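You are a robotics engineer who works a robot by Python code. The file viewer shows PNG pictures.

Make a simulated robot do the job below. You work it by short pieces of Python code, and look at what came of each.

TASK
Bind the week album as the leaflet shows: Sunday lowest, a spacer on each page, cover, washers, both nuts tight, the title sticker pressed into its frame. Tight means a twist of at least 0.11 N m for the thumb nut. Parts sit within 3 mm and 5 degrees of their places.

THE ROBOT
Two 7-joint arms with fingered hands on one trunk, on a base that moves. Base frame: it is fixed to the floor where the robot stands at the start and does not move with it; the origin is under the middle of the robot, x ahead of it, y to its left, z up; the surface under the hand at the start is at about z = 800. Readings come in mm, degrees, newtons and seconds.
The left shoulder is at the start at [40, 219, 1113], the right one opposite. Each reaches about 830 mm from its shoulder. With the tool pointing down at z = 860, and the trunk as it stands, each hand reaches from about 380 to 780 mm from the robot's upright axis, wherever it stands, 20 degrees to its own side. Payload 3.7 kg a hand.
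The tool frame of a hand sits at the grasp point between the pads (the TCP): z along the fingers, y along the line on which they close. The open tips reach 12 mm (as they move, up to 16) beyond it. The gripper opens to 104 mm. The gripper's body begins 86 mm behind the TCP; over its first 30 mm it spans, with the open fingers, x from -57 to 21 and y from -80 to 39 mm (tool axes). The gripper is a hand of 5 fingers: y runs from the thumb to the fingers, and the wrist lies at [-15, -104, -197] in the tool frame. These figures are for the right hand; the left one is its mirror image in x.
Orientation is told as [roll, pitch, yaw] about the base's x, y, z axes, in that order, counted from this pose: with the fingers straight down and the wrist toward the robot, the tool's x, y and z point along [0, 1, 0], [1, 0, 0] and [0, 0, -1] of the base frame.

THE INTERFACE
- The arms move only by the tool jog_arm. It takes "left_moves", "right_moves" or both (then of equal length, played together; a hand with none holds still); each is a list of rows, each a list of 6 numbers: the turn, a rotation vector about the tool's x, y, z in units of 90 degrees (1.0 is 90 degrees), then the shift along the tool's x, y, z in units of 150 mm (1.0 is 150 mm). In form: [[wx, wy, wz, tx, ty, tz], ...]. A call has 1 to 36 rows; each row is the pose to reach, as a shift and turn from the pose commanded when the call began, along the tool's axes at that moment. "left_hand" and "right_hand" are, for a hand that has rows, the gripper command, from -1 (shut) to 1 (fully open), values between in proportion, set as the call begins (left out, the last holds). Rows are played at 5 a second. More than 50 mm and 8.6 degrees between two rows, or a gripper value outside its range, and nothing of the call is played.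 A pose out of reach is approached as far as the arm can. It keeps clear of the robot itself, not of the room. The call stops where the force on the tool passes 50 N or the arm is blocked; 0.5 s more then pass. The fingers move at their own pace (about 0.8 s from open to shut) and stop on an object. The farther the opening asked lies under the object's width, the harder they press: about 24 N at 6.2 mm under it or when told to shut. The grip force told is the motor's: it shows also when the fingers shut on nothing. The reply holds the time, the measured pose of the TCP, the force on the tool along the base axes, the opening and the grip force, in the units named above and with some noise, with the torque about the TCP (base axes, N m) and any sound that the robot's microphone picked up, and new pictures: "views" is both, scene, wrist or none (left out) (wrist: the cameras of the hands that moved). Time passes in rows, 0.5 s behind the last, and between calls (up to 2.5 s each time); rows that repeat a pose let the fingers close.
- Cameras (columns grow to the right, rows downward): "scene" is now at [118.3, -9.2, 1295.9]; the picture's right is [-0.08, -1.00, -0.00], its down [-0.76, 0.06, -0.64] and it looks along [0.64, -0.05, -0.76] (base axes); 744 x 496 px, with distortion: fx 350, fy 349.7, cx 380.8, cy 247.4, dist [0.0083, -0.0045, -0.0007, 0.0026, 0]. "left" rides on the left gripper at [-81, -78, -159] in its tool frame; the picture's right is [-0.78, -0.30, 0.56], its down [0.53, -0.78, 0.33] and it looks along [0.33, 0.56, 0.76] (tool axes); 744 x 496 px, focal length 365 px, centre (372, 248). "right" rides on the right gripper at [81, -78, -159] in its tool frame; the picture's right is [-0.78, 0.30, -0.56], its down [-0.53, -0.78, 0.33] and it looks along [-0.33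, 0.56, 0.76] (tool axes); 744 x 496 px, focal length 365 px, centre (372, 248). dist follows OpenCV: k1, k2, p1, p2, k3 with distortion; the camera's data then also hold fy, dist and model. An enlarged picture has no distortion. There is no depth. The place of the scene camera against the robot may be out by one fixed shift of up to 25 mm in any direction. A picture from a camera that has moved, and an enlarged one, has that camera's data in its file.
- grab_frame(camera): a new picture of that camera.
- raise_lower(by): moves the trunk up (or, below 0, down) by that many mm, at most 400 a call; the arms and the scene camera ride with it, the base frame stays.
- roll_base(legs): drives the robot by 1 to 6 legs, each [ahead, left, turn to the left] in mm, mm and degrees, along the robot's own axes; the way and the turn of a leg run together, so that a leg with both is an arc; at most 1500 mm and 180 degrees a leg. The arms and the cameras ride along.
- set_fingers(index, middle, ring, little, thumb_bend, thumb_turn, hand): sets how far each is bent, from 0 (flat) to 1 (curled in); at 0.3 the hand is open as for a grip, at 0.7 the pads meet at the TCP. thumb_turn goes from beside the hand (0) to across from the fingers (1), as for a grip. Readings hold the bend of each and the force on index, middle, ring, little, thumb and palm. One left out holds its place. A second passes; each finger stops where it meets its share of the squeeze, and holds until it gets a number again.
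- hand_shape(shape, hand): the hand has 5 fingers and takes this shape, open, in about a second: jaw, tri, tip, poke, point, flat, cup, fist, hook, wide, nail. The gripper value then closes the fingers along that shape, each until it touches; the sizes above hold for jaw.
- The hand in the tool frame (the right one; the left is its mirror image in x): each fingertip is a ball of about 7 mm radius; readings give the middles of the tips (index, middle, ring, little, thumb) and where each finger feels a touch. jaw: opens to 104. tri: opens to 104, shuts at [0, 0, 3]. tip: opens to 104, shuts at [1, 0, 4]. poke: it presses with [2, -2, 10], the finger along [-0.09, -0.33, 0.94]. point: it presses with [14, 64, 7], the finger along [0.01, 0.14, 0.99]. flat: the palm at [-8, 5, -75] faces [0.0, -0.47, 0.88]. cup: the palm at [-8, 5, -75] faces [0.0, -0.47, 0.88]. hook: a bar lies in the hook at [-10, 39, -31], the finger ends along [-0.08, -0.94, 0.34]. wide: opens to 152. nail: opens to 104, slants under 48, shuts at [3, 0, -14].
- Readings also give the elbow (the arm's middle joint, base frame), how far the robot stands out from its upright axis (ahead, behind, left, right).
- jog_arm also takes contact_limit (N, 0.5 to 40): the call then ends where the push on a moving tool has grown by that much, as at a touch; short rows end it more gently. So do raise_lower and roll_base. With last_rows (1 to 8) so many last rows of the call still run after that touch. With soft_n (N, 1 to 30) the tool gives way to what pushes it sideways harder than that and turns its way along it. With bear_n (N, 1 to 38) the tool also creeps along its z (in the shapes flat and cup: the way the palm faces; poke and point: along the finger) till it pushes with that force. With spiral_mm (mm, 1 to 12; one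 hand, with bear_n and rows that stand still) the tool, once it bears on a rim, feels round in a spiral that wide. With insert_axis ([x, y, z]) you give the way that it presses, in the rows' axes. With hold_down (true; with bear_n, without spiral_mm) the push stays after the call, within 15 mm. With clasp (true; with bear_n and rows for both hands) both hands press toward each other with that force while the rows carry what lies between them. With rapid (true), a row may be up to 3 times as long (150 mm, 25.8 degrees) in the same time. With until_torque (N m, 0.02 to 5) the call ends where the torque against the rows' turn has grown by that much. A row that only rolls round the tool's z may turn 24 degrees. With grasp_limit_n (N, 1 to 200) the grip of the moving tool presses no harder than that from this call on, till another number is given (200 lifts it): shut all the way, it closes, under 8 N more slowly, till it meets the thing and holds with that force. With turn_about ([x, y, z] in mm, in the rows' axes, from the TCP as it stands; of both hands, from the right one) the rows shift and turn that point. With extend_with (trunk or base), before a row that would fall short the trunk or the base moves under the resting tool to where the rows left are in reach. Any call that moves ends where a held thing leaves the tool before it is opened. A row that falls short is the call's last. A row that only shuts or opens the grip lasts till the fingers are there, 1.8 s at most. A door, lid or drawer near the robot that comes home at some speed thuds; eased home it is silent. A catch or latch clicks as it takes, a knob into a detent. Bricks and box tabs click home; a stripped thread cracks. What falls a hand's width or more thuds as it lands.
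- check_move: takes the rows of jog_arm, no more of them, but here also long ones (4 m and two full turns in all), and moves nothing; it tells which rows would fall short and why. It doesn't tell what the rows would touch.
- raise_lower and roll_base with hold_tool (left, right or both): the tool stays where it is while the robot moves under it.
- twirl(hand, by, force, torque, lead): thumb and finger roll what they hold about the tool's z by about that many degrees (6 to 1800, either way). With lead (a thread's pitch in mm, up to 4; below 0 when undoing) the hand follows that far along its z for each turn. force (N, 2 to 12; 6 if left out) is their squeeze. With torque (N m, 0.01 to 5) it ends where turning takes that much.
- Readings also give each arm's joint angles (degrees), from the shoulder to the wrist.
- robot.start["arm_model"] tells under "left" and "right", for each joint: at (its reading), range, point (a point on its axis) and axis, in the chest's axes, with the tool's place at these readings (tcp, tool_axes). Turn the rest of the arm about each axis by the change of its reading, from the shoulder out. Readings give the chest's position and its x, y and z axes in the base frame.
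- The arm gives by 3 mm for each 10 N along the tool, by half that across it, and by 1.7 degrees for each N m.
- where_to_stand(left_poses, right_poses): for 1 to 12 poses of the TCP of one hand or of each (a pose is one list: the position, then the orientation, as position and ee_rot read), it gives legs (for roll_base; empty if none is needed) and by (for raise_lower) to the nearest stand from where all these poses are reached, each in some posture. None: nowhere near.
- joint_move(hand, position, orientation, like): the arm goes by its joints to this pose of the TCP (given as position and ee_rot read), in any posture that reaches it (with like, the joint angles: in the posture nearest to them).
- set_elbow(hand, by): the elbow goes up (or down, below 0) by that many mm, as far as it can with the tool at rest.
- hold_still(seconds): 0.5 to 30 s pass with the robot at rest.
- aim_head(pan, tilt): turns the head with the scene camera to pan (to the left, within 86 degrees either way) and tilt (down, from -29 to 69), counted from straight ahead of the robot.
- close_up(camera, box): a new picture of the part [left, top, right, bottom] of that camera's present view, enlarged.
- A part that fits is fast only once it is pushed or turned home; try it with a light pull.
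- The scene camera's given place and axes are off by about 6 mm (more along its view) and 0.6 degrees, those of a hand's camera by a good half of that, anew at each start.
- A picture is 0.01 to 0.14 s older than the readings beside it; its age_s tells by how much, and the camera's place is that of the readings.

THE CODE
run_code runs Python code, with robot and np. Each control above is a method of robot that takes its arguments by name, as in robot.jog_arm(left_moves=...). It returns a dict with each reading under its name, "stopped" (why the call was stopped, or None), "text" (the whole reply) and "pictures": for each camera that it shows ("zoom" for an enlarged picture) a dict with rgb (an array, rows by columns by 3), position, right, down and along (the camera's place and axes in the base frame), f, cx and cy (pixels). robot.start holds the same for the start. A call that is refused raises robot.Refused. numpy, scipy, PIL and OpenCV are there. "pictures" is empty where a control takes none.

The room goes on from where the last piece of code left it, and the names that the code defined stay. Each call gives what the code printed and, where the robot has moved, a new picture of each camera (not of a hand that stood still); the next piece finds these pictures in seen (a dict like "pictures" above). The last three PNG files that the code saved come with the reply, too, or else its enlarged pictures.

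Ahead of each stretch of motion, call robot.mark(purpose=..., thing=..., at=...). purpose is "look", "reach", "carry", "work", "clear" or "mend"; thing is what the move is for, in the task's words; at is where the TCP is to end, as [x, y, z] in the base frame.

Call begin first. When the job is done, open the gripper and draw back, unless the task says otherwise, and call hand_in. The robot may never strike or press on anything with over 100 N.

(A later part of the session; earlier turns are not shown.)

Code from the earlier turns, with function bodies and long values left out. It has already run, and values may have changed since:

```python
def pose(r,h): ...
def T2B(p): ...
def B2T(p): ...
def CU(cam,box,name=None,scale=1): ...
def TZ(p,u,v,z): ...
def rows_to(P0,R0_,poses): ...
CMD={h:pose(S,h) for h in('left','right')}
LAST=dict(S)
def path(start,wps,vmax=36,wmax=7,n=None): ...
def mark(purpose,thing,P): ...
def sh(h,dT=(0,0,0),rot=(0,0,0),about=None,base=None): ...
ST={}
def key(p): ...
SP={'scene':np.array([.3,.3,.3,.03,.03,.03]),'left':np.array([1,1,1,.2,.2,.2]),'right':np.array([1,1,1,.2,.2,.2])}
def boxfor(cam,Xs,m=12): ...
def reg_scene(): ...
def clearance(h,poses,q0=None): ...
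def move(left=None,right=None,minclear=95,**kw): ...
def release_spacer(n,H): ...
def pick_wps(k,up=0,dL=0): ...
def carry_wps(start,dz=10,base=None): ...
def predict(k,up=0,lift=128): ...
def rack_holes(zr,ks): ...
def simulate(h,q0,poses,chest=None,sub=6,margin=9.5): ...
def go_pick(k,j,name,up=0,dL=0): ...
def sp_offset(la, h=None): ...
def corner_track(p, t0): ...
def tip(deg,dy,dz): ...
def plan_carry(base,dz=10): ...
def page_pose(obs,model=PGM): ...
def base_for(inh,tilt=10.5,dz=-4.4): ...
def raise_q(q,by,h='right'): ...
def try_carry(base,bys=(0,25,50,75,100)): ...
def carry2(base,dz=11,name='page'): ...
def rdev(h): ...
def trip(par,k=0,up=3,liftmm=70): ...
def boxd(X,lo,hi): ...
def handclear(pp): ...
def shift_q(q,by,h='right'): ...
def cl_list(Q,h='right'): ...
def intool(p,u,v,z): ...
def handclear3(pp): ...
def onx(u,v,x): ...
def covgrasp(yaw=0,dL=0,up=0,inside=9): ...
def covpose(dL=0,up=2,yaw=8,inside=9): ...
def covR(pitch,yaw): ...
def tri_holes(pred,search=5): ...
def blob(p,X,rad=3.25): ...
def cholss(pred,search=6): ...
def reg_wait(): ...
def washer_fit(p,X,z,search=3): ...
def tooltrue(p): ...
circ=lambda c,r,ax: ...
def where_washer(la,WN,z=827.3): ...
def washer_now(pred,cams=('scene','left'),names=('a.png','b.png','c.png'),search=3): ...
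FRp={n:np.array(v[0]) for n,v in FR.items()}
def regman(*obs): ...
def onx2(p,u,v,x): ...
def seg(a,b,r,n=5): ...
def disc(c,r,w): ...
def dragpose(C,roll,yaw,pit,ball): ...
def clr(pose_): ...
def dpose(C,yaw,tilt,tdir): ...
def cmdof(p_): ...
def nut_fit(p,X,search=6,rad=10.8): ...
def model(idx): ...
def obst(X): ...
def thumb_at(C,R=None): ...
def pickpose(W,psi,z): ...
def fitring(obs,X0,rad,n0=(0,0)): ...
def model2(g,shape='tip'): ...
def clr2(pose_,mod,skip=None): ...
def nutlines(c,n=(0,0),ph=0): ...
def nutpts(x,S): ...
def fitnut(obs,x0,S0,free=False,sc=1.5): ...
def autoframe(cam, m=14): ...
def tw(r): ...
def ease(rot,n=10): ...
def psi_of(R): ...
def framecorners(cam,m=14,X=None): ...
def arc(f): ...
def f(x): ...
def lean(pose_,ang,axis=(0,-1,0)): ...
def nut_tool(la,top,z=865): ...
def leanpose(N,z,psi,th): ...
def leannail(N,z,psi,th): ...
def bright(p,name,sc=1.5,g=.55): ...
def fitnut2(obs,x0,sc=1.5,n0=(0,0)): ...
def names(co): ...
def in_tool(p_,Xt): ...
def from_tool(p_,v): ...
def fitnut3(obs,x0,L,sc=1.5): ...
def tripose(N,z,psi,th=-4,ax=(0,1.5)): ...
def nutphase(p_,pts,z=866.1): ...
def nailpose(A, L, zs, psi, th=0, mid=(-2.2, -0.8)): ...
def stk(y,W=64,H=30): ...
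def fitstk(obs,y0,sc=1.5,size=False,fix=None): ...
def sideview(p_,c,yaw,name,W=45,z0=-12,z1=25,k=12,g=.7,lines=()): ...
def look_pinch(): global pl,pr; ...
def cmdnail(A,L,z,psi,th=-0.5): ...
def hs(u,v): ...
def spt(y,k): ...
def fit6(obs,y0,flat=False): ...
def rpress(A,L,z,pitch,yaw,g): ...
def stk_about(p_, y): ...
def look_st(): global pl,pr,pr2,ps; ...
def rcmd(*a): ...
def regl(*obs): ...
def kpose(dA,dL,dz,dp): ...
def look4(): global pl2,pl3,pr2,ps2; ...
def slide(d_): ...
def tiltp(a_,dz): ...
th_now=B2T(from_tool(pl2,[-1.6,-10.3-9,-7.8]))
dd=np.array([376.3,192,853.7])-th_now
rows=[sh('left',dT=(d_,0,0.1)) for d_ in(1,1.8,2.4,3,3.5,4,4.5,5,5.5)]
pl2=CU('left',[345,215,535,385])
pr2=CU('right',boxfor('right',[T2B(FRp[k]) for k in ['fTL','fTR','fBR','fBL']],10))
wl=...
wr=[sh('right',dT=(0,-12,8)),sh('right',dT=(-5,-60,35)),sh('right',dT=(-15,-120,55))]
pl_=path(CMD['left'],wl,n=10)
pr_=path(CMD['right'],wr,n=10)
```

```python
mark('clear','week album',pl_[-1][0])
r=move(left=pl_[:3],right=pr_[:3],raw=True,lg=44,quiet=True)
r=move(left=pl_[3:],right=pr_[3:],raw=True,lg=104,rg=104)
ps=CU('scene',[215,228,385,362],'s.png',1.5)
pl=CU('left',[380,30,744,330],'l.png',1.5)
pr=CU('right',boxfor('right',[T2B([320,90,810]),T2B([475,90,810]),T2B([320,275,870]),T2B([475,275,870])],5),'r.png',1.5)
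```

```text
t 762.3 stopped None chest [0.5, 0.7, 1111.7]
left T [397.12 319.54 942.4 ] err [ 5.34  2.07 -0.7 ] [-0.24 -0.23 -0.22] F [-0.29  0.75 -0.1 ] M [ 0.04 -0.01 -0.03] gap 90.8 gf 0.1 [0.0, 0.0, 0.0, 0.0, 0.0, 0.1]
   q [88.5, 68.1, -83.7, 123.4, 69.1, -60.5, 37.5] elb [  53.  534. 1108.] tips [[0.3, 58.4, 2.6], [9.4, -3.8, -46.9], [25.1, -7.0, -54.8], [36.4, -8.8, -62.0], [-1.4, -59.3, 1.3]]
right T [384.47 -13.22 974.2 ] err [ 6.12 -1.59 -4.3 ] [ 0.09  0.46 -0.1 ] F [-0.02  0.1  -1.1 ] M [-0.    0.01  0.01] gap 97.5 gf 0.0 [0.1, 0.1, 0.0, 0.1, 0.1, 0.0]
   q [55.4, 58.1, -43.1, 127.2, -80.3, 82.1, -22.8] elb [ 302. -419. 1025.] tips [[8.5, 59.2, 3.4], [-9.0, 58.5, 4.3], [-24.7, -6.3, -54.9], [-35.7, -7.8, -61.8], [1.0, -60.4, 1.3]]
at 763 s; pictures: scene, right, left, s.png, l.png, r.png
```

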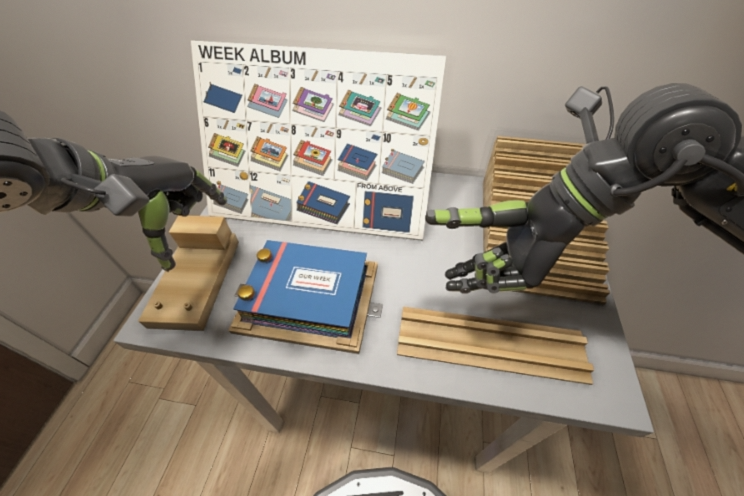

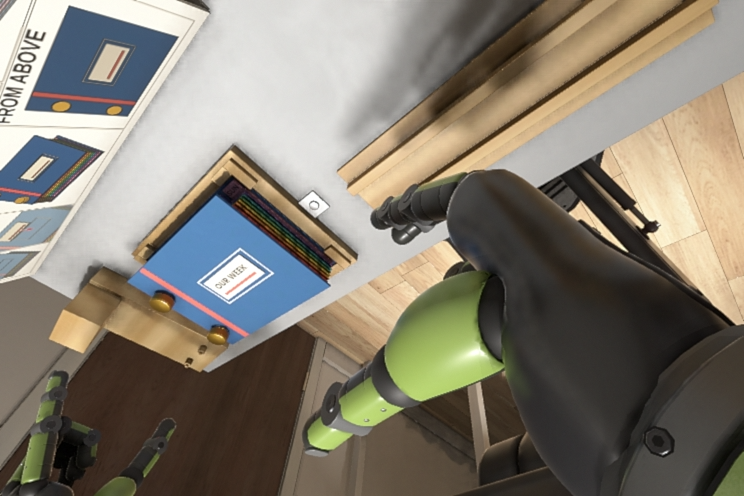

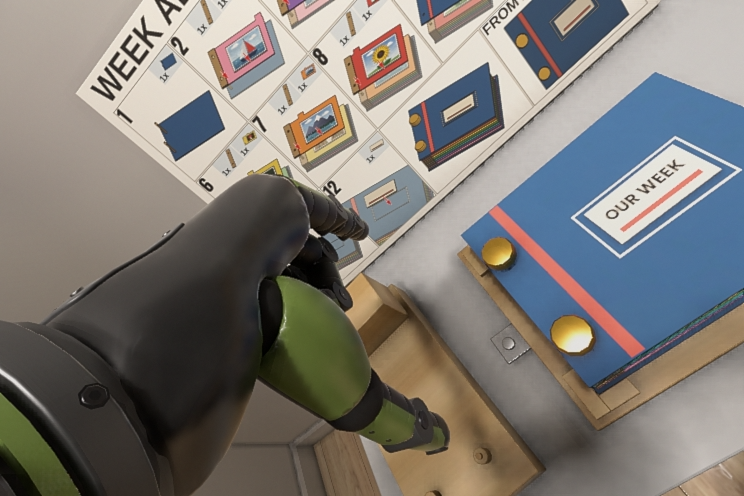

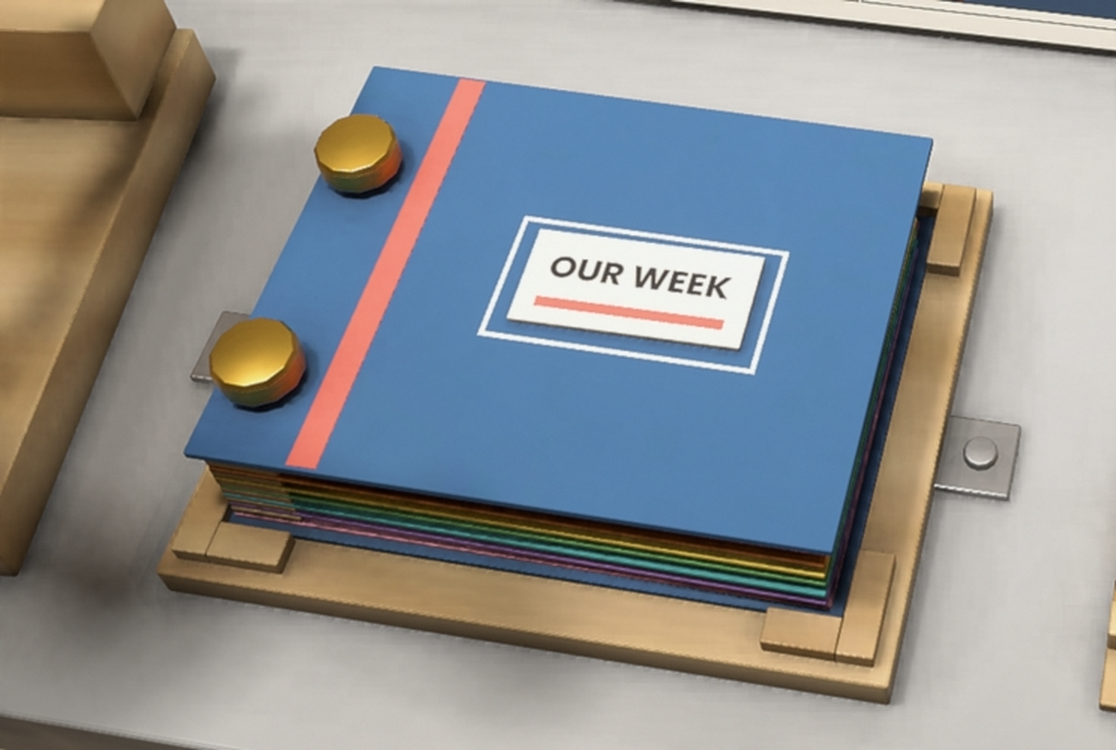

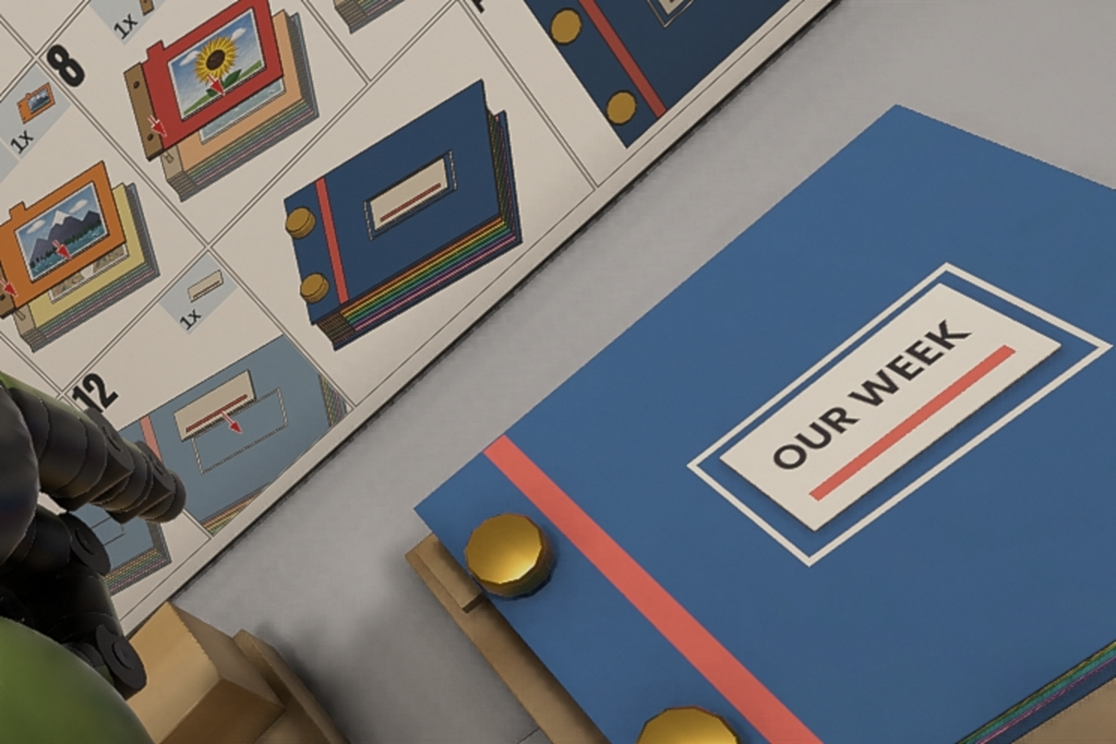

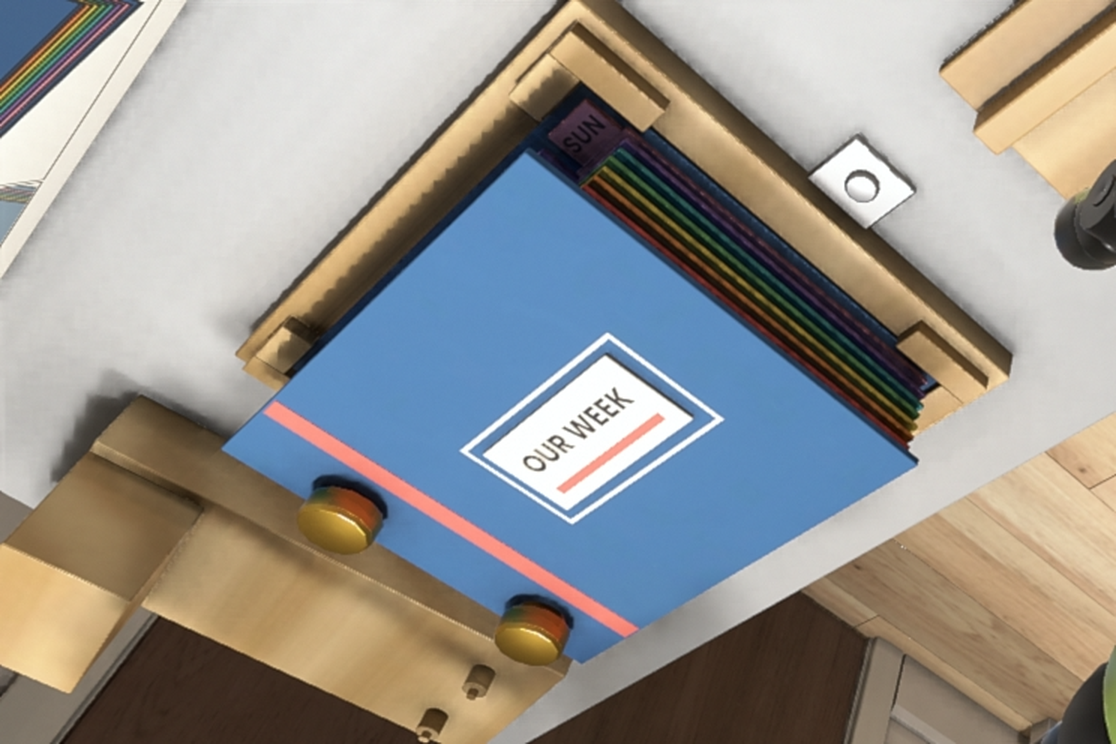

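```python
X4=[T2B(FRp[k]) for k in ['fTL','fTR','fBR','fBL']]
pl2=CU('left',[565,130,744,262]);bright(pl2,'l2.png',g=.7)
pr2=CU('right',boxfor('right',X4,6));bright(pr2,'r2.png',g=1.2)
ps2=CU('scene',[282,260,346,302]);bright(ps2,'s.png',g=1.0)
```

```text
at 766 s; pictures: l2.png, r2.png, s.png
```

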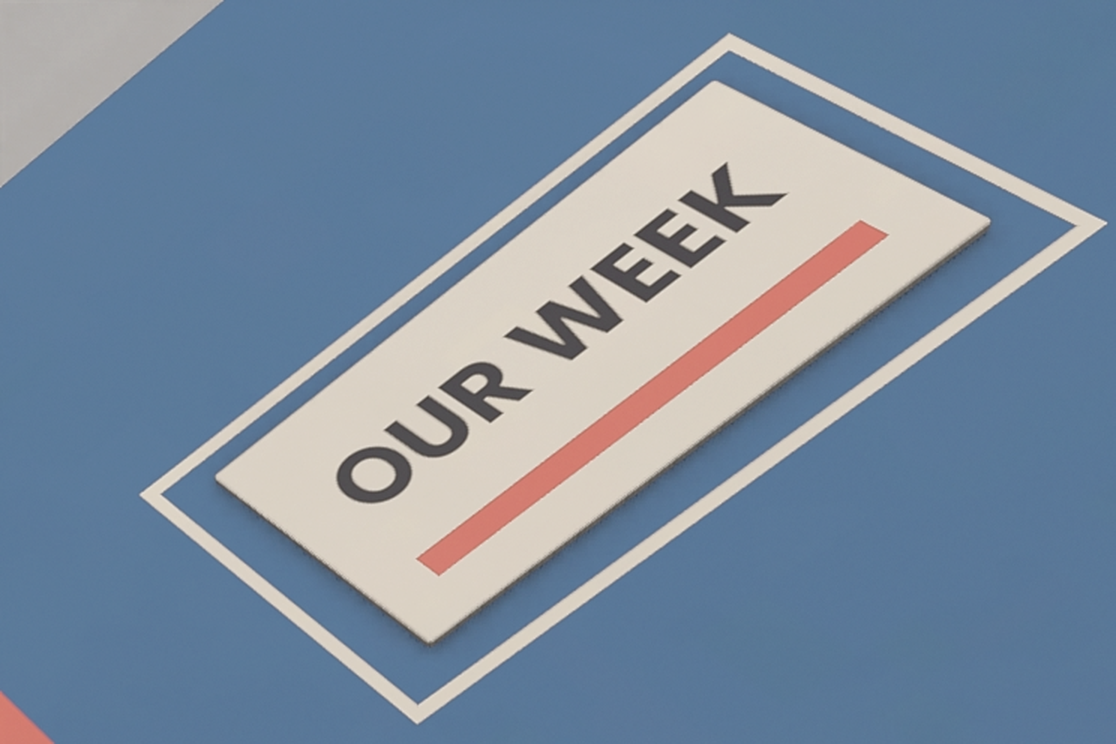

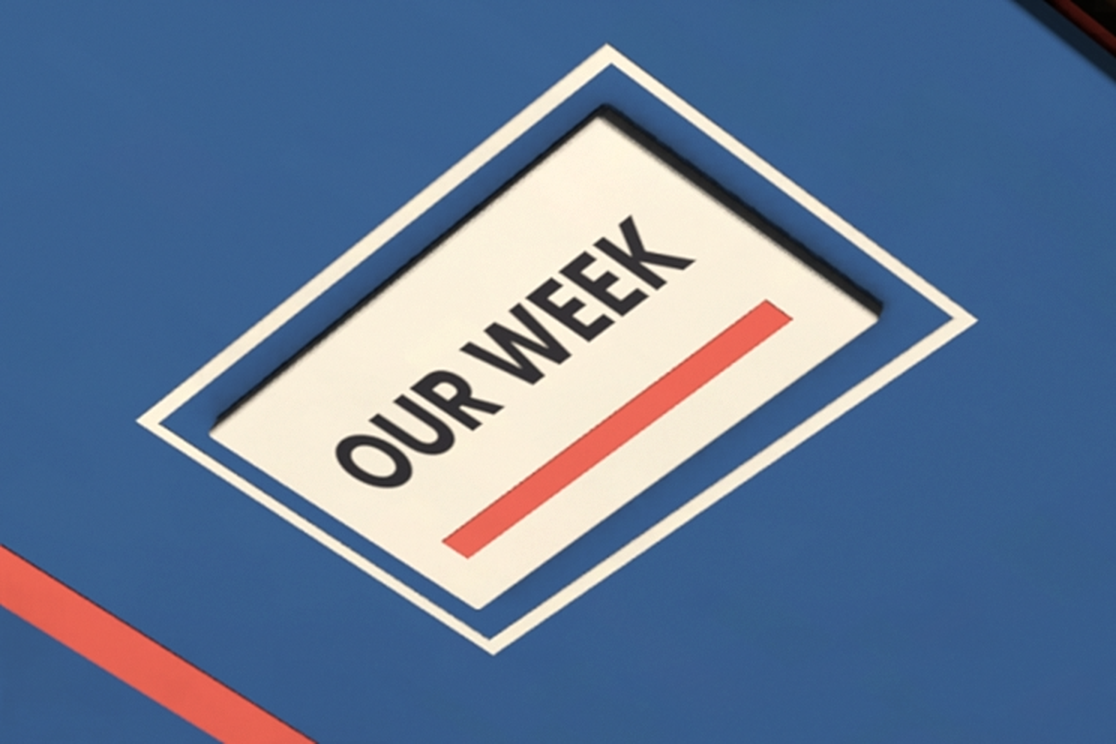

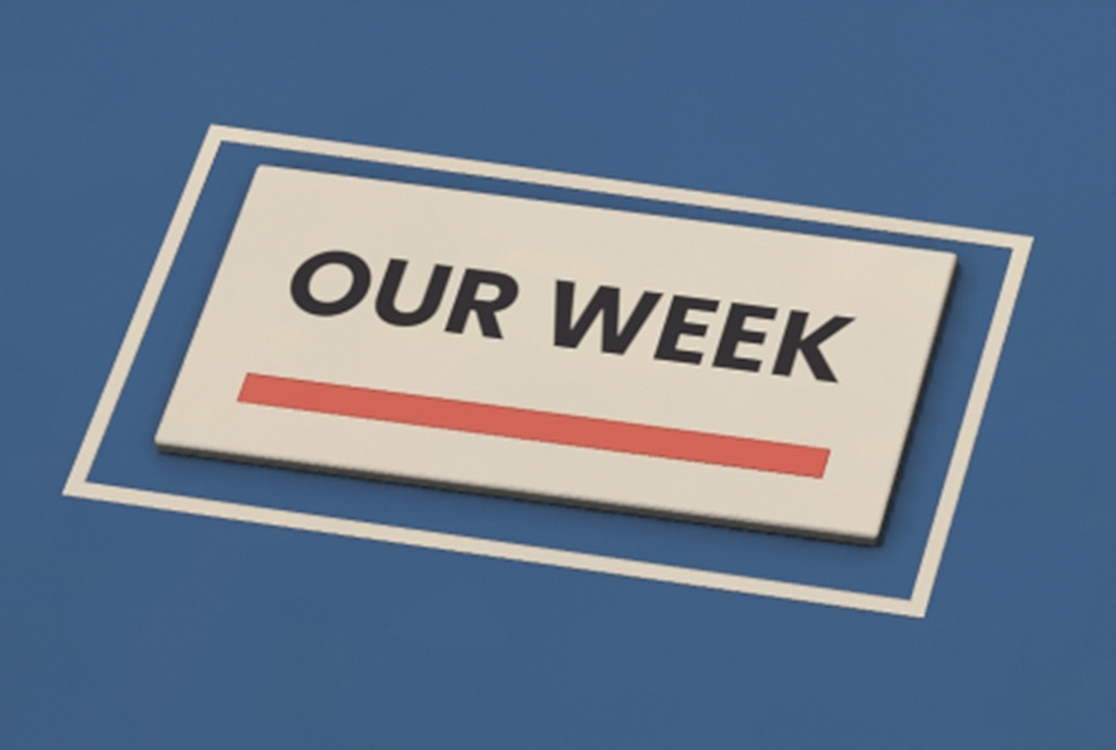

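```python
SPo={k:v.copy() for k,v in SP.items()}
for k in SP: SP[k]=np.array([3,3,3,.5,.5,.5])
regl((pl2,'fTR',729,32),(pl2,'fBR',1108,223),(pl2,'fBL',417,725),(pl2,'fTL',138,495))
regl((pr2,'fTR',607,43),(pr2,'fBR',979,320),(pr2,'fBL',493,656),(pr2,'fTL',135,420))
regl((ps2,'fTR',1034,236),(ps2,'fBR',925,618),(ps2,'fBL',62,494),(ps2,'fTL',211,124))
obs=[(pl2,'FR',714,80),(pl2,'NR',991,220),(pl2,'NL',429,644),(pl2,'FL',215,477),(pl2,'rTR',861,220),(pl2,'rBR',889,235),(pl2,'rTL',416,558),(pl2,'rBL',439,576),(pl2,'kB',789,195),(pl2,'kT',727,162),
(pr2,'FR',600,118),(pr2,'NR',878,319),(pr2,'NL',479,610),(pr2,'FL',208,434),(pr2,'rTR',767,299),(pr2,'rBR',793,319),(pr2,'rTL',442,541),(pr2,'rBL',468,559),(pr2,'kB',696,262),(pr2,'kT',633,214),
(ps2,'FR',955,254),(ps2,'NR',877,537),(ps2,'NL',155,442),(ps2,'FL',259,165),(ps2,'rTR',831,449),(ps2,'rBR',822,479),(ps2,'rTL',247,373),(ps2,'rBL',237,401),(ps2,'kB',839,382),(ps2,'kT',856,317)]
ys=fit6(obs,[395,167,857,0,1,0]);print([spt(ys,k).round(1) for k in('FR','NR','NL','FL')])
SP.update(SPo)
a=CU('left',[472,228,526,280],'l2.png',1.5);b=CU('left',[540,305,606,365],'l3.png',1.5);c_=CU('scene',[222,296,282,345],'a.png',1.2)
```

```text
left [-1.27  1.57  0.92  0.27  0.23  0.5 ] [-0.   0.1  0.  -0.1 -0.3  0.2  0.3 -0.2]
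right [ 1.2   2.4   1.42 -0.14 -0.11  0.35] [ 0.2 -0.3 -0.2  0.3  0.1 -0.4 -0.2  0.3]
scene [-3.11  1.8  -2.66 -0.05  0.39  0.45] [ 0.5 -0.  -0.6 -0.1  0.1  0.4  0.  -0.3]
sticker A,L,z,yaw,rollA,pitchL [395.21 167.42 855.41  -0.26  -0.06   0.26] rms 0.21 off [ 0.62 -0.52  1.81]
[array([410.1, 135.4, 855.4]), array([380.1, 135.5, 855.5]), array([380.4, 199.5, 855.4]), array([410.4, 199.4, 855.3])]
at 769 s; pictures: l2.png, l3.png, a.png
```

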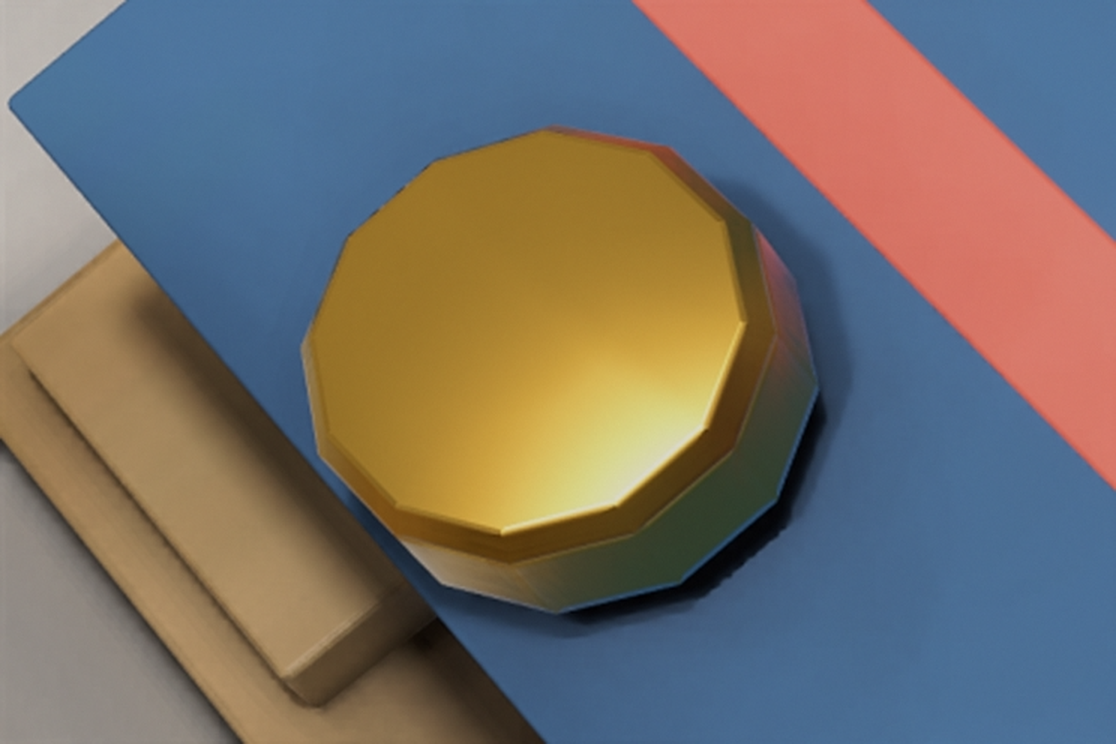

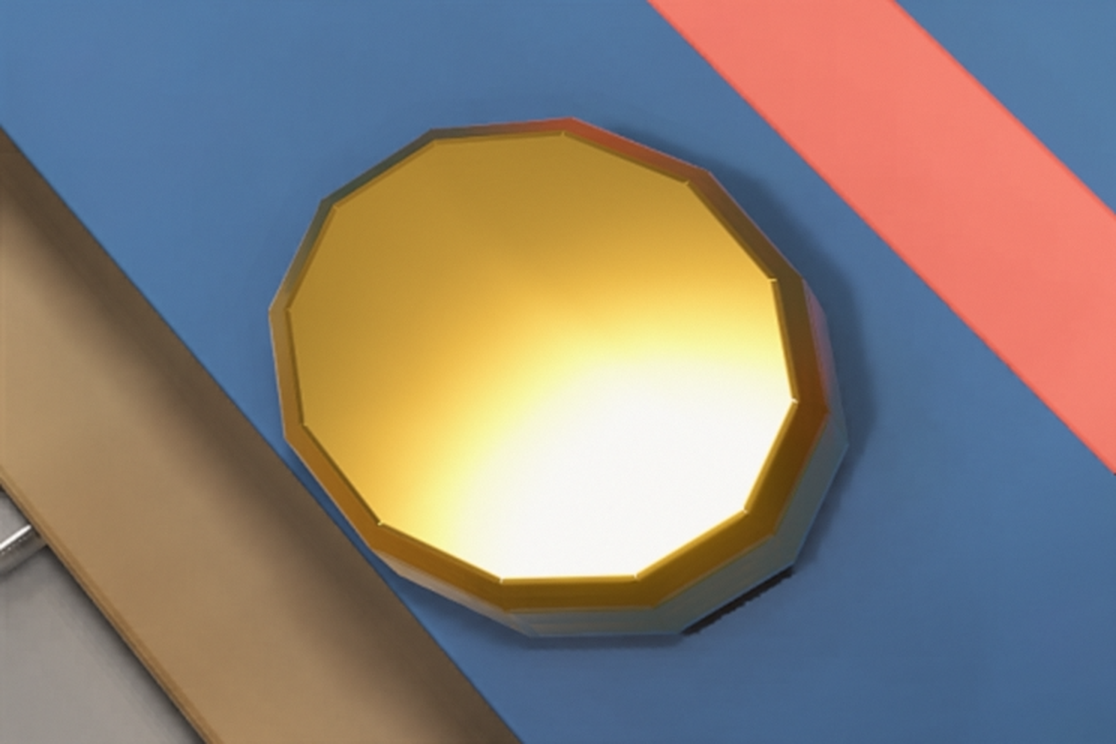

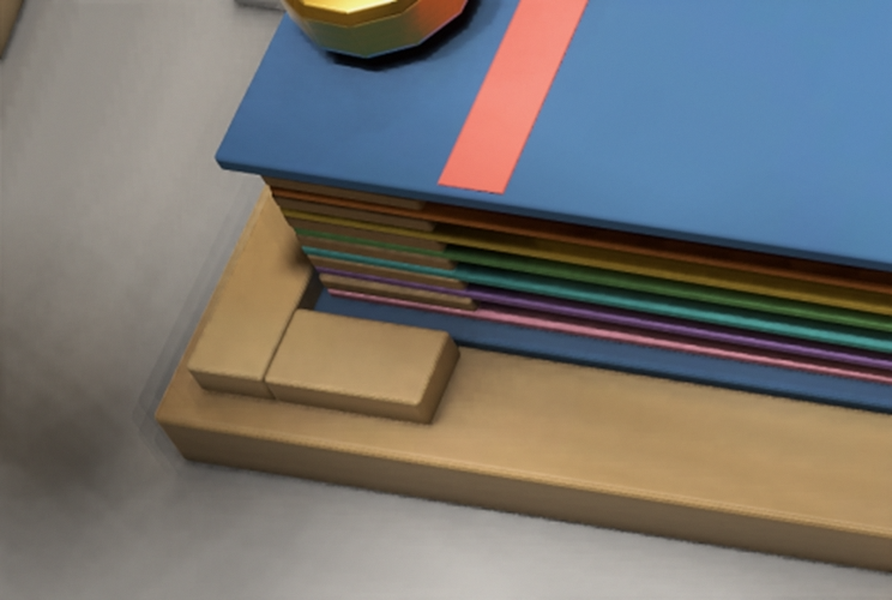

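```python
print(key(a)==key(pl2))
if key(a) not in ST: ST[key(a)]=ST[key(pl2)]
if key(b) not in ST: ST[key(b)]=ST[key(pl2)]
print(nutphase(a,[(545,131),(651,154),(724,222),(745,322),(708,428),(617,506),(502,533),(397,506),(328,435),(312,336),(349,238),(436,163)],866))
print(nutphase(b,[(564,133),(689,182),(775,280),(796,401),(746,512),(637,577),(502,580),(380,523),(303,425),(289,309),(335,207),(436,141)],865.8))
reg_scene();pc=CU('scene',[282,260,346,302])
ST.pop(key(pc),None);reg_scene()
FRn={k:TZ(pc,u/1.5,v/1.5,853.6) for k,(u,v) in dict(fTR=(1034,236),fBR=(925,618),fBL=(62,494),fTL=(211,124)).items()};print(FRn,np.mean(list(FRn.values()),0))
print(B2T(CMD['left'][0]),psi_of(CMD['left'][1]),B2T(pose(LAST,'left')[0]))
```

```text
False
(array([424.46, 255.84]), np.float64(16.8))
(array([354.41, 257.04]), np.float64(11.3))
scene reg [-0.01  0.04 -0.02 -0.   -0.   -0.  ] {'c1': 0.0, 'c2': 0.1, 'c3': 0.0, 'jNL': 0.1}
scene reg [-0.    0.04 -0.01 -0.   -0.   -0.  ] {'c1': 0.1, 'c2': 0.1, 'c3': 0.3, 'jNL': 0.4}
{'fTR': array([416.36, 130.04, 853.6 ]), 'fBR': array([376.22, 130.14, 853.6 ]), 'fBL': array([376.69, 206.47, 853.6 ]), 'fTL': array([416.76, 206.16, 853.6 ])} [396.51 168.2  853.6 ]
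[391.78 317.47 943.1 ] 80.70844679838031 [397.12 319.54 942.4 ]
at 772 s; pictures: 1804_zoom.png, 1805_zoom.png, 1807_zoom.png
```

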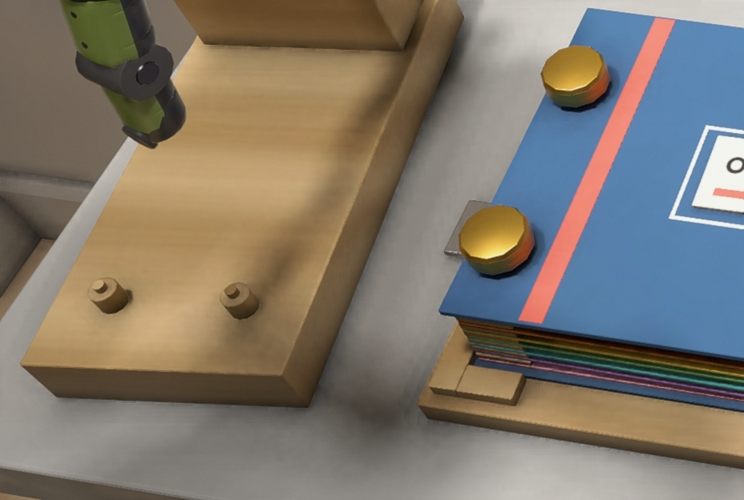

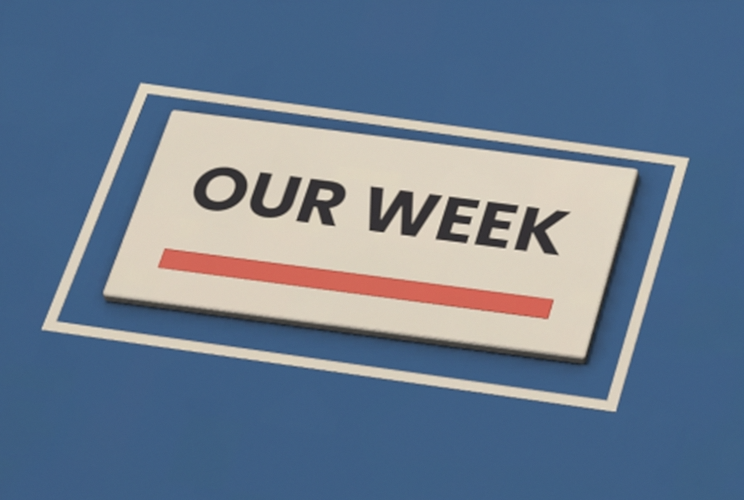

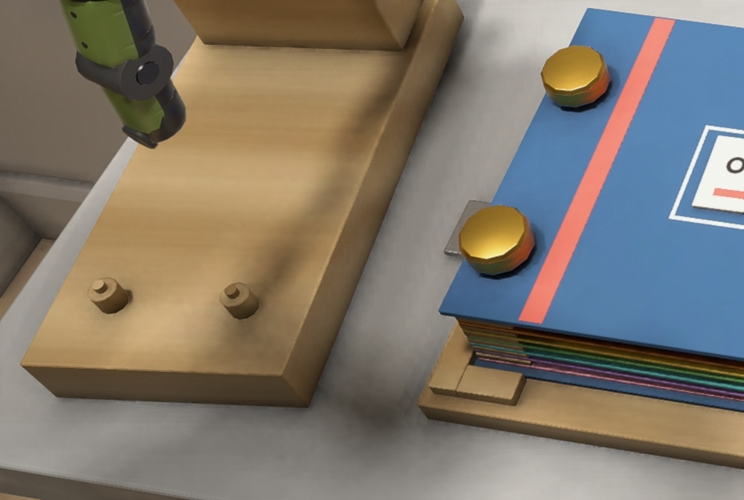

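```python
for k in FRn: FRp[k]=FRn[k]
FC=np.mean([FRp[k] for k in ['fTL','fTR','fBR','fBL']],0)
off=T2B([3.2,2.0,-1.2])
def cmdnail2(A,L,z,psi,th=0.0):
    w_=nailpose(A,L,z,psi,th,mid=(-2.5,-1.0));return (w_[0]-off,w_[1])
ws=[cmdnail2(396,240,915,84),cmdnail2(FC[0]+.6,180,880,87),cmdnail2(FC[0]+.6,FC[1]-.5,861,88)]
move(left=ws,check=True,vmax=30)
mark('mend','title sticker',ws[-1][0]-[0,0,5.5])
r=move(left=ws,lg=6,vmax=30)
pl2=CU('left',[330,230,520,390]);bright(pl2,'l2.png',g=.55)
pr2=CU('right',boxfor('right',[T2B(FRp[k]) for k in ['fTL','fTR','fBR','fBL']],8));bright(pr2,'r2.png',g=.7)
```

```text
8 every row is in reach
left fingertips at the last pose, as now bent (base frame): [[483.0, 54.0, 850.0], [426.0, 79.0, 899.0], [427.0, 96.0, 907.0], [428.0, 107.0, 914.0], [370.0, 85.0, 851.0]]
t 775.8 stopped None chest [0.9, 0.1, 1109.0]
left T [398.27 168.31 853.2 ] err [ 3.28  0.15 -0.5 ] [-0.11 -0.2  -0.5 ] F [-0.31  0.44 -0.3 ] M [0.   0.   0.03] gap 8.7 gf 4.2 [0.0, 0.0, 0.0, 0.0, 0.1, 0.0]
   q [79.7, 39.1, -91.2, 125.9, 43.1, -77.2, 75.5] elb [ 190.  462. 1065.] tips [[-3.8, 9.2, -15.3], [9.6, -4.1, -47.5], [24.8, -6.8, -55.5], [36.3, -7.7, -62.8], [-2.8, -13.1, -16.3]]
at 776 s; pictures: scene, left, l2.png, r2.png
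```

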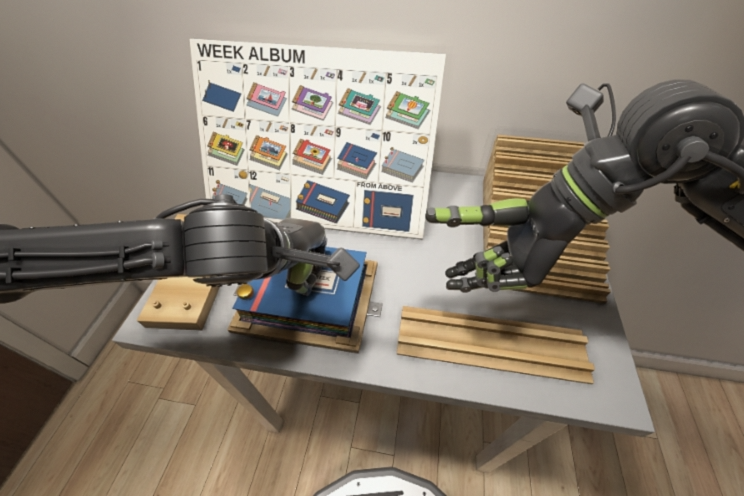

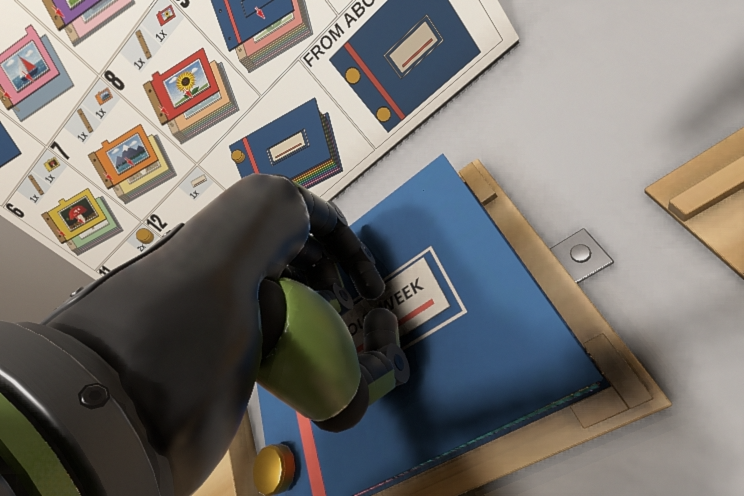

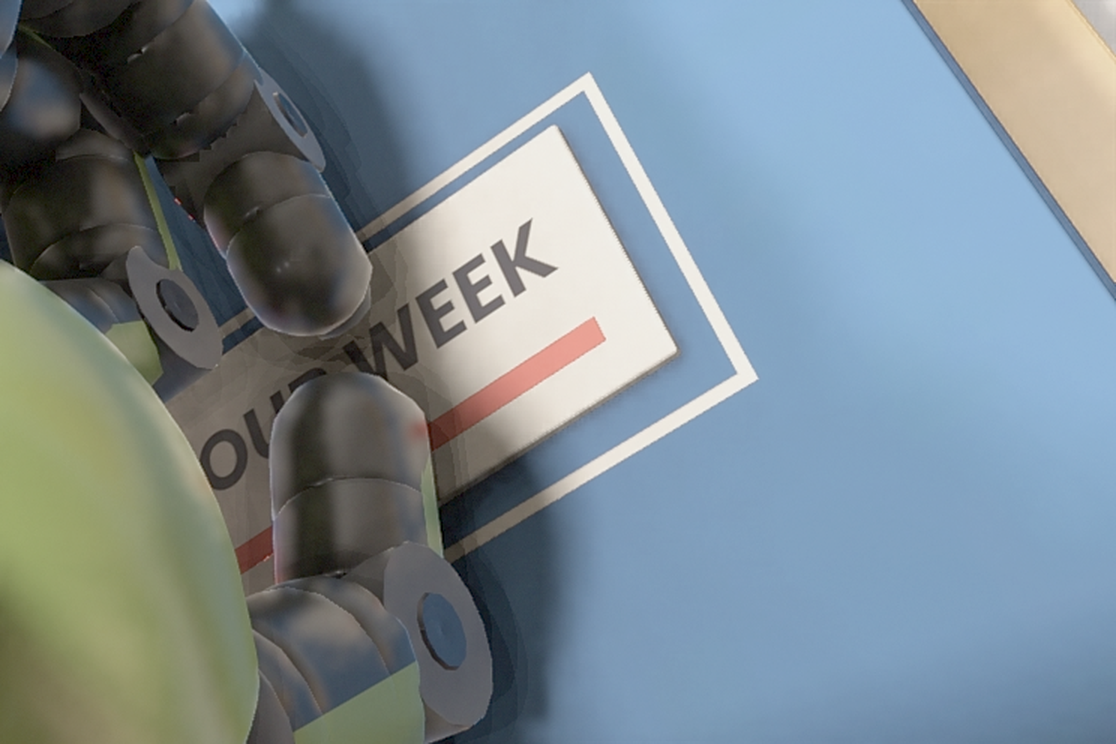

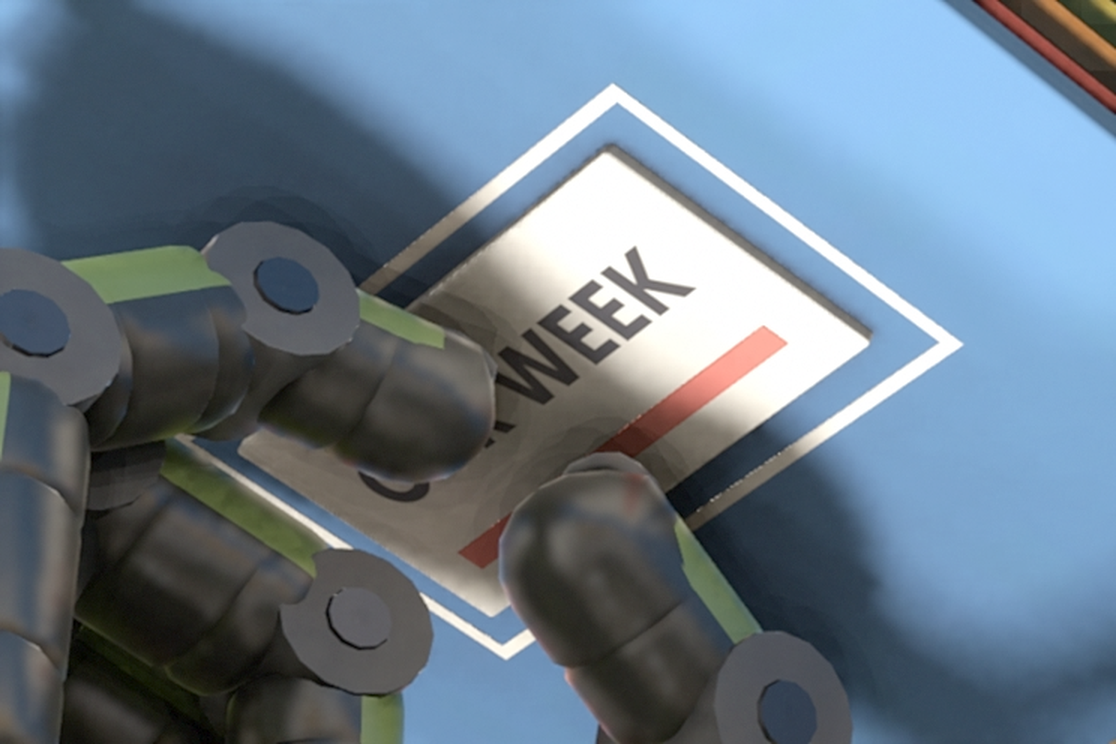

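```python
rows=[sh('left',dT=(0,0,-d_)) for d_ in(1.5,3.2,4.6,5.7,6.6,7.4,8.2,9)]
mark('work','title sticker',rows[-2][0])
r=move(left=rows,raw=True,contact_limit=3)
r=move(left=[CMD['left']]*14,raw=True,bear_n=20);print(r['left_mean force']);print([l for l in r['text'].split('\n') if not l.startswith(('left_','right_'))])
pl2=CU('left',[330,230,520,390]);bright(pl2,'l2.png',g=.55)
pr2=CU('right',boxfor('right',[T2B(FRp[k]) for k in ['fTL','fTR','fBR','fBL']],8));bright(pr2,'r2.png',g=.7)
```

```text
t 778.3 stopped stopped in row 6 (left hand): the force on the tool changed by as much as was asked; the commanded pose now lies on the row's line, as far along as the tool got chest [0.6, 0.1, 1109.0]
left T [398.9  167.85 847.  ] err [0. 0. 0.] [0. 0. 0.] F [0.66 1.09 1.1 ] M [-0.02 -0.06  0.05] gap 6.7 gf 0.0 [1.3, 0.0, 0.0, 0.1, 0.1, 0.0]
   q [78.9, 39.2, -91.5, 125.7, 42.1, -76.8, 75.6] elb [ 190.  460. 1060.] tips [[-3.2, 10.2, -14.2], [7.5, -3.5, -47.6], [24.8, -6.8, -55.4], [36.2, -8.0, -60.9], [-2.1, -11.2, -15.4]]
  >> left_touch: [[-5.9, 13.4, -7.1], -, -, -, -]
STOP: stopped in row 6 (left hand): the force on the tool changed by as much as was asked; the commanded pose now lies on the row's line, as far along as the tool got
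t 781.3 stopped None chest [0.3, -0.9, 1107.6]
left T [403.33 166.56 842.7 ] err [0. 0. 0.] [0. 0. 0.] F [ 1.54  1.71 20.  ] M [-0.13 -0.05  0.02] gap 7.5 gf 4.9 [13.8, 0.0, 0.1, 0.0, 8.0, 0.0]
   q [77.7, 39.3, -91.6, 125.3, 39.9, -76.0, 76.0] elb [ 190.  461. 1052.] tips [[-3.7, 7.2, -18.1], [7.7, -4.2, -56.9], [25.2, -6.6, -63.7], [36.2, -6.0, -69.8], [-2.5, -7.1, -19.0]]
  >> left_touch: [[-7.1, 9.1, -10.8], -, -, -, [-0.1, -8.5, -12.0]]
STOP: None
[1.56, 0.59, 16.68]
['clock: 781.3', "left joints allow a turn about the tool's z of: [230.0, -100.0]", 'trunk travel left (down, up): [-346.0, 125.0]', 'robot x, y, heading: [2.8, -2.2, -0.0]', 'stands out: [480.0, 377.0, 466.0, 558.0]', 'chest position: [0.3, -0.9, 1107.6]', 'chest axes: [[1.0, 0.0, 0.0001], [0.0, 1.0, 0.0007], [-0.0001, -0.0007, 1.0]]', 'head pan, tilt: [-4.4, 49.8]', 'stops so far: 1']
at 782 s; pictures: scene, left, l2.png, r2.png
```

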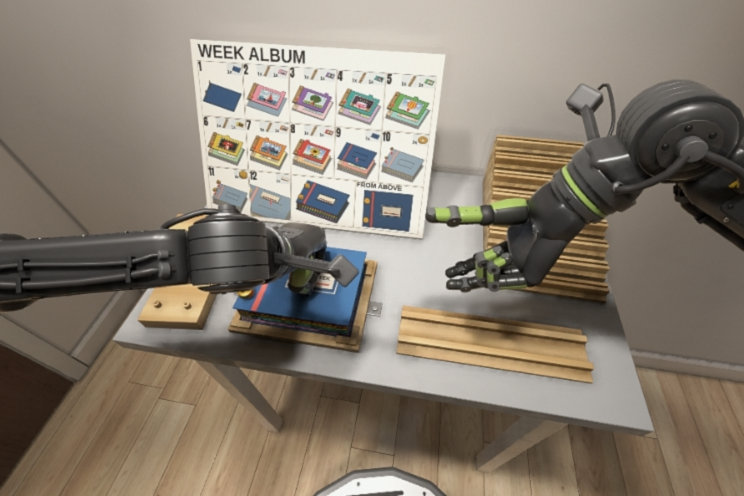

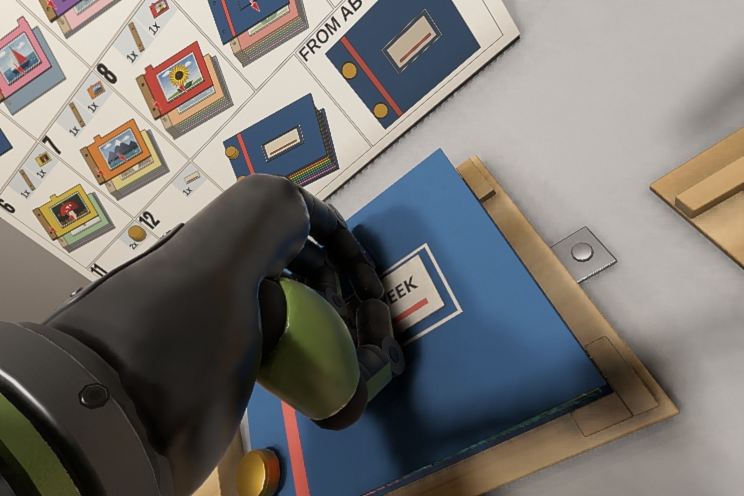

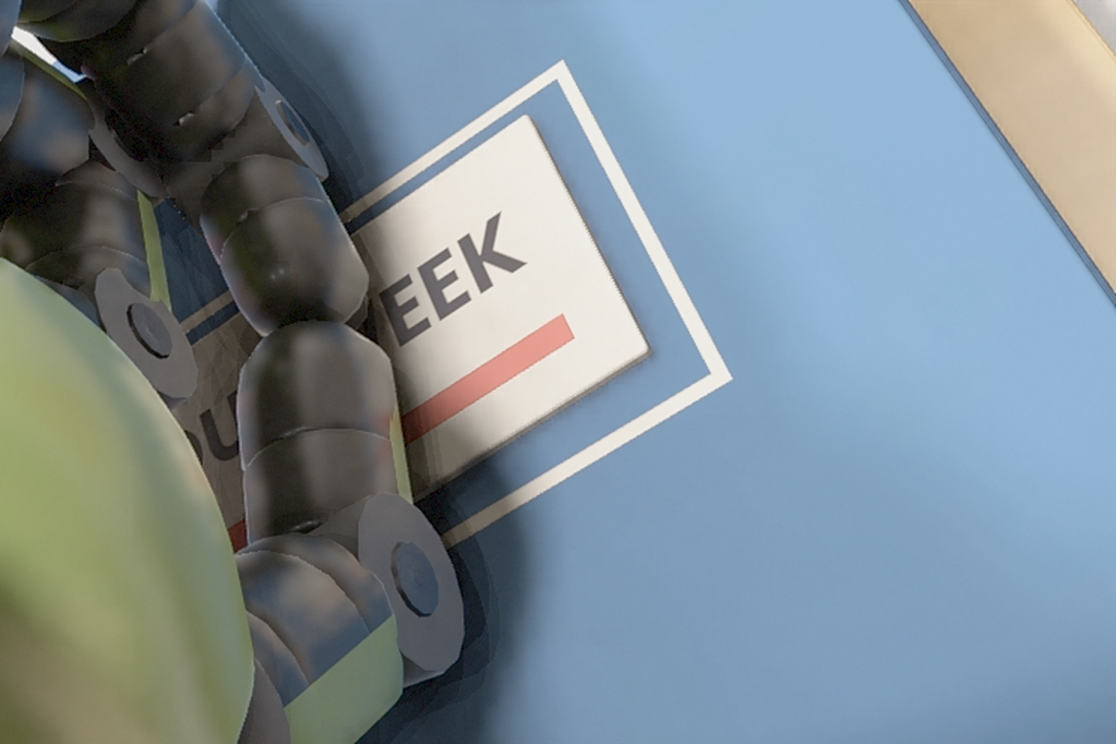

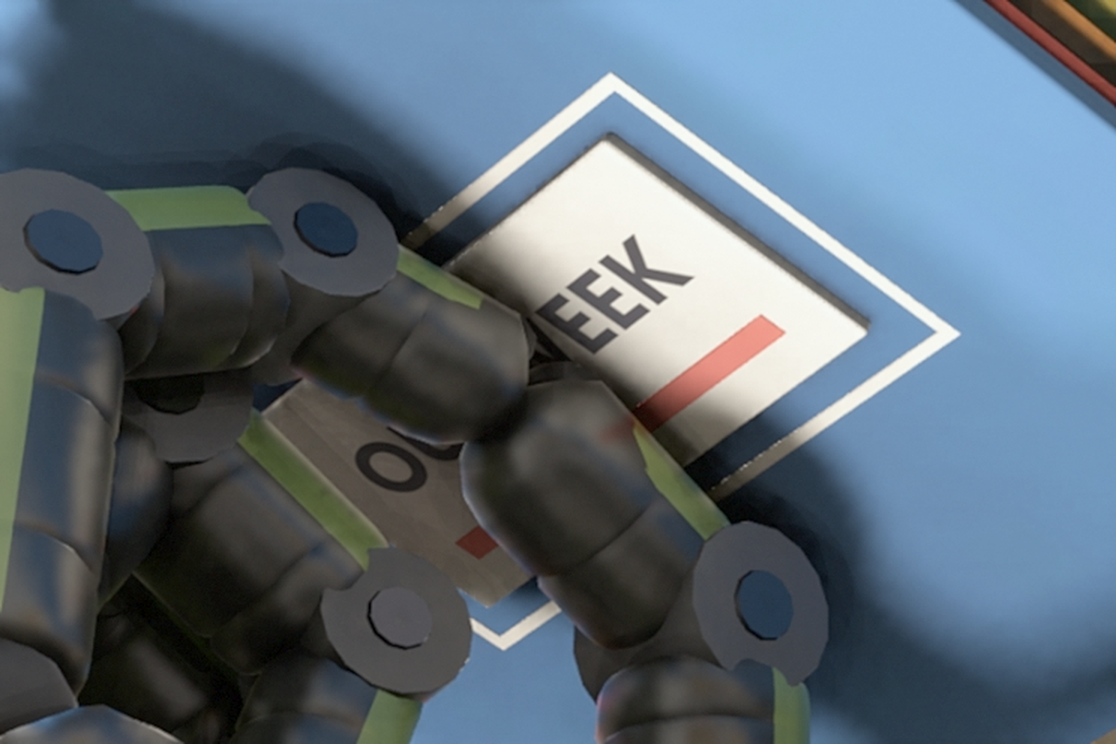

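```python
Pa,Ra=CMD['left']
rows=[sh('left',dT=(-1.2*u,0,z_)) for u,z_ in((.3,5),(.7,11),(1,15),(1,17))]
mark('work','title sticker',rows[-1][0])
r=move(left=rows,raw=True)
pl2=CU('left',[330,230,520,390]);bright(pl2,'l2.png',g=.55)
pr2=CU('right',boxfor('right',[T2B(FRp[k]) for k in ['fTL','fTR','fBR','fBL']],8));bright(pr2,'r2.png',g=.7)
```

```text
t 783.3 stopped stopped in row 4 (left hand): the held thing left the tool; the commanded pose is now the measured one chest [2.9, 0.2, 1108.5]
left T [397.36 166.96 848.4 ] err [0. 0. 0.] [0. 0. 0.] F [ 0.44 -0.1   2.5 ] M [-0.01 -0.03  0.01] gap 6.6 gf 0.0 [2.3, 0.1, 0.0, 0.0, 0.1, 0.0]
   q [78.3, 39.3, -90.9, 125.9, 41.9, -77.2, 75.4] elb [ 190.  463. 1059.] tips [[-3.1, 11.2, -12.9], [9.2, -3.7, -47.8], [25.2, -7.6, -55.9], [35.8, -7.7, -62.1], [-1.9, -10.7, -15.3]]
  >> left_touch: [[-6.1, 12.7, -6.7], -, -, -, -]
  >> stopped in row 4 (left hand): the held thing left the tool; the commanded pose is now the measured one
STOP: stopped in row 4 (left hand): the held thing left the tool; the commanded pose is now the measured one
at 784 s; pictures: scene, left, l2.png, r2.png
```

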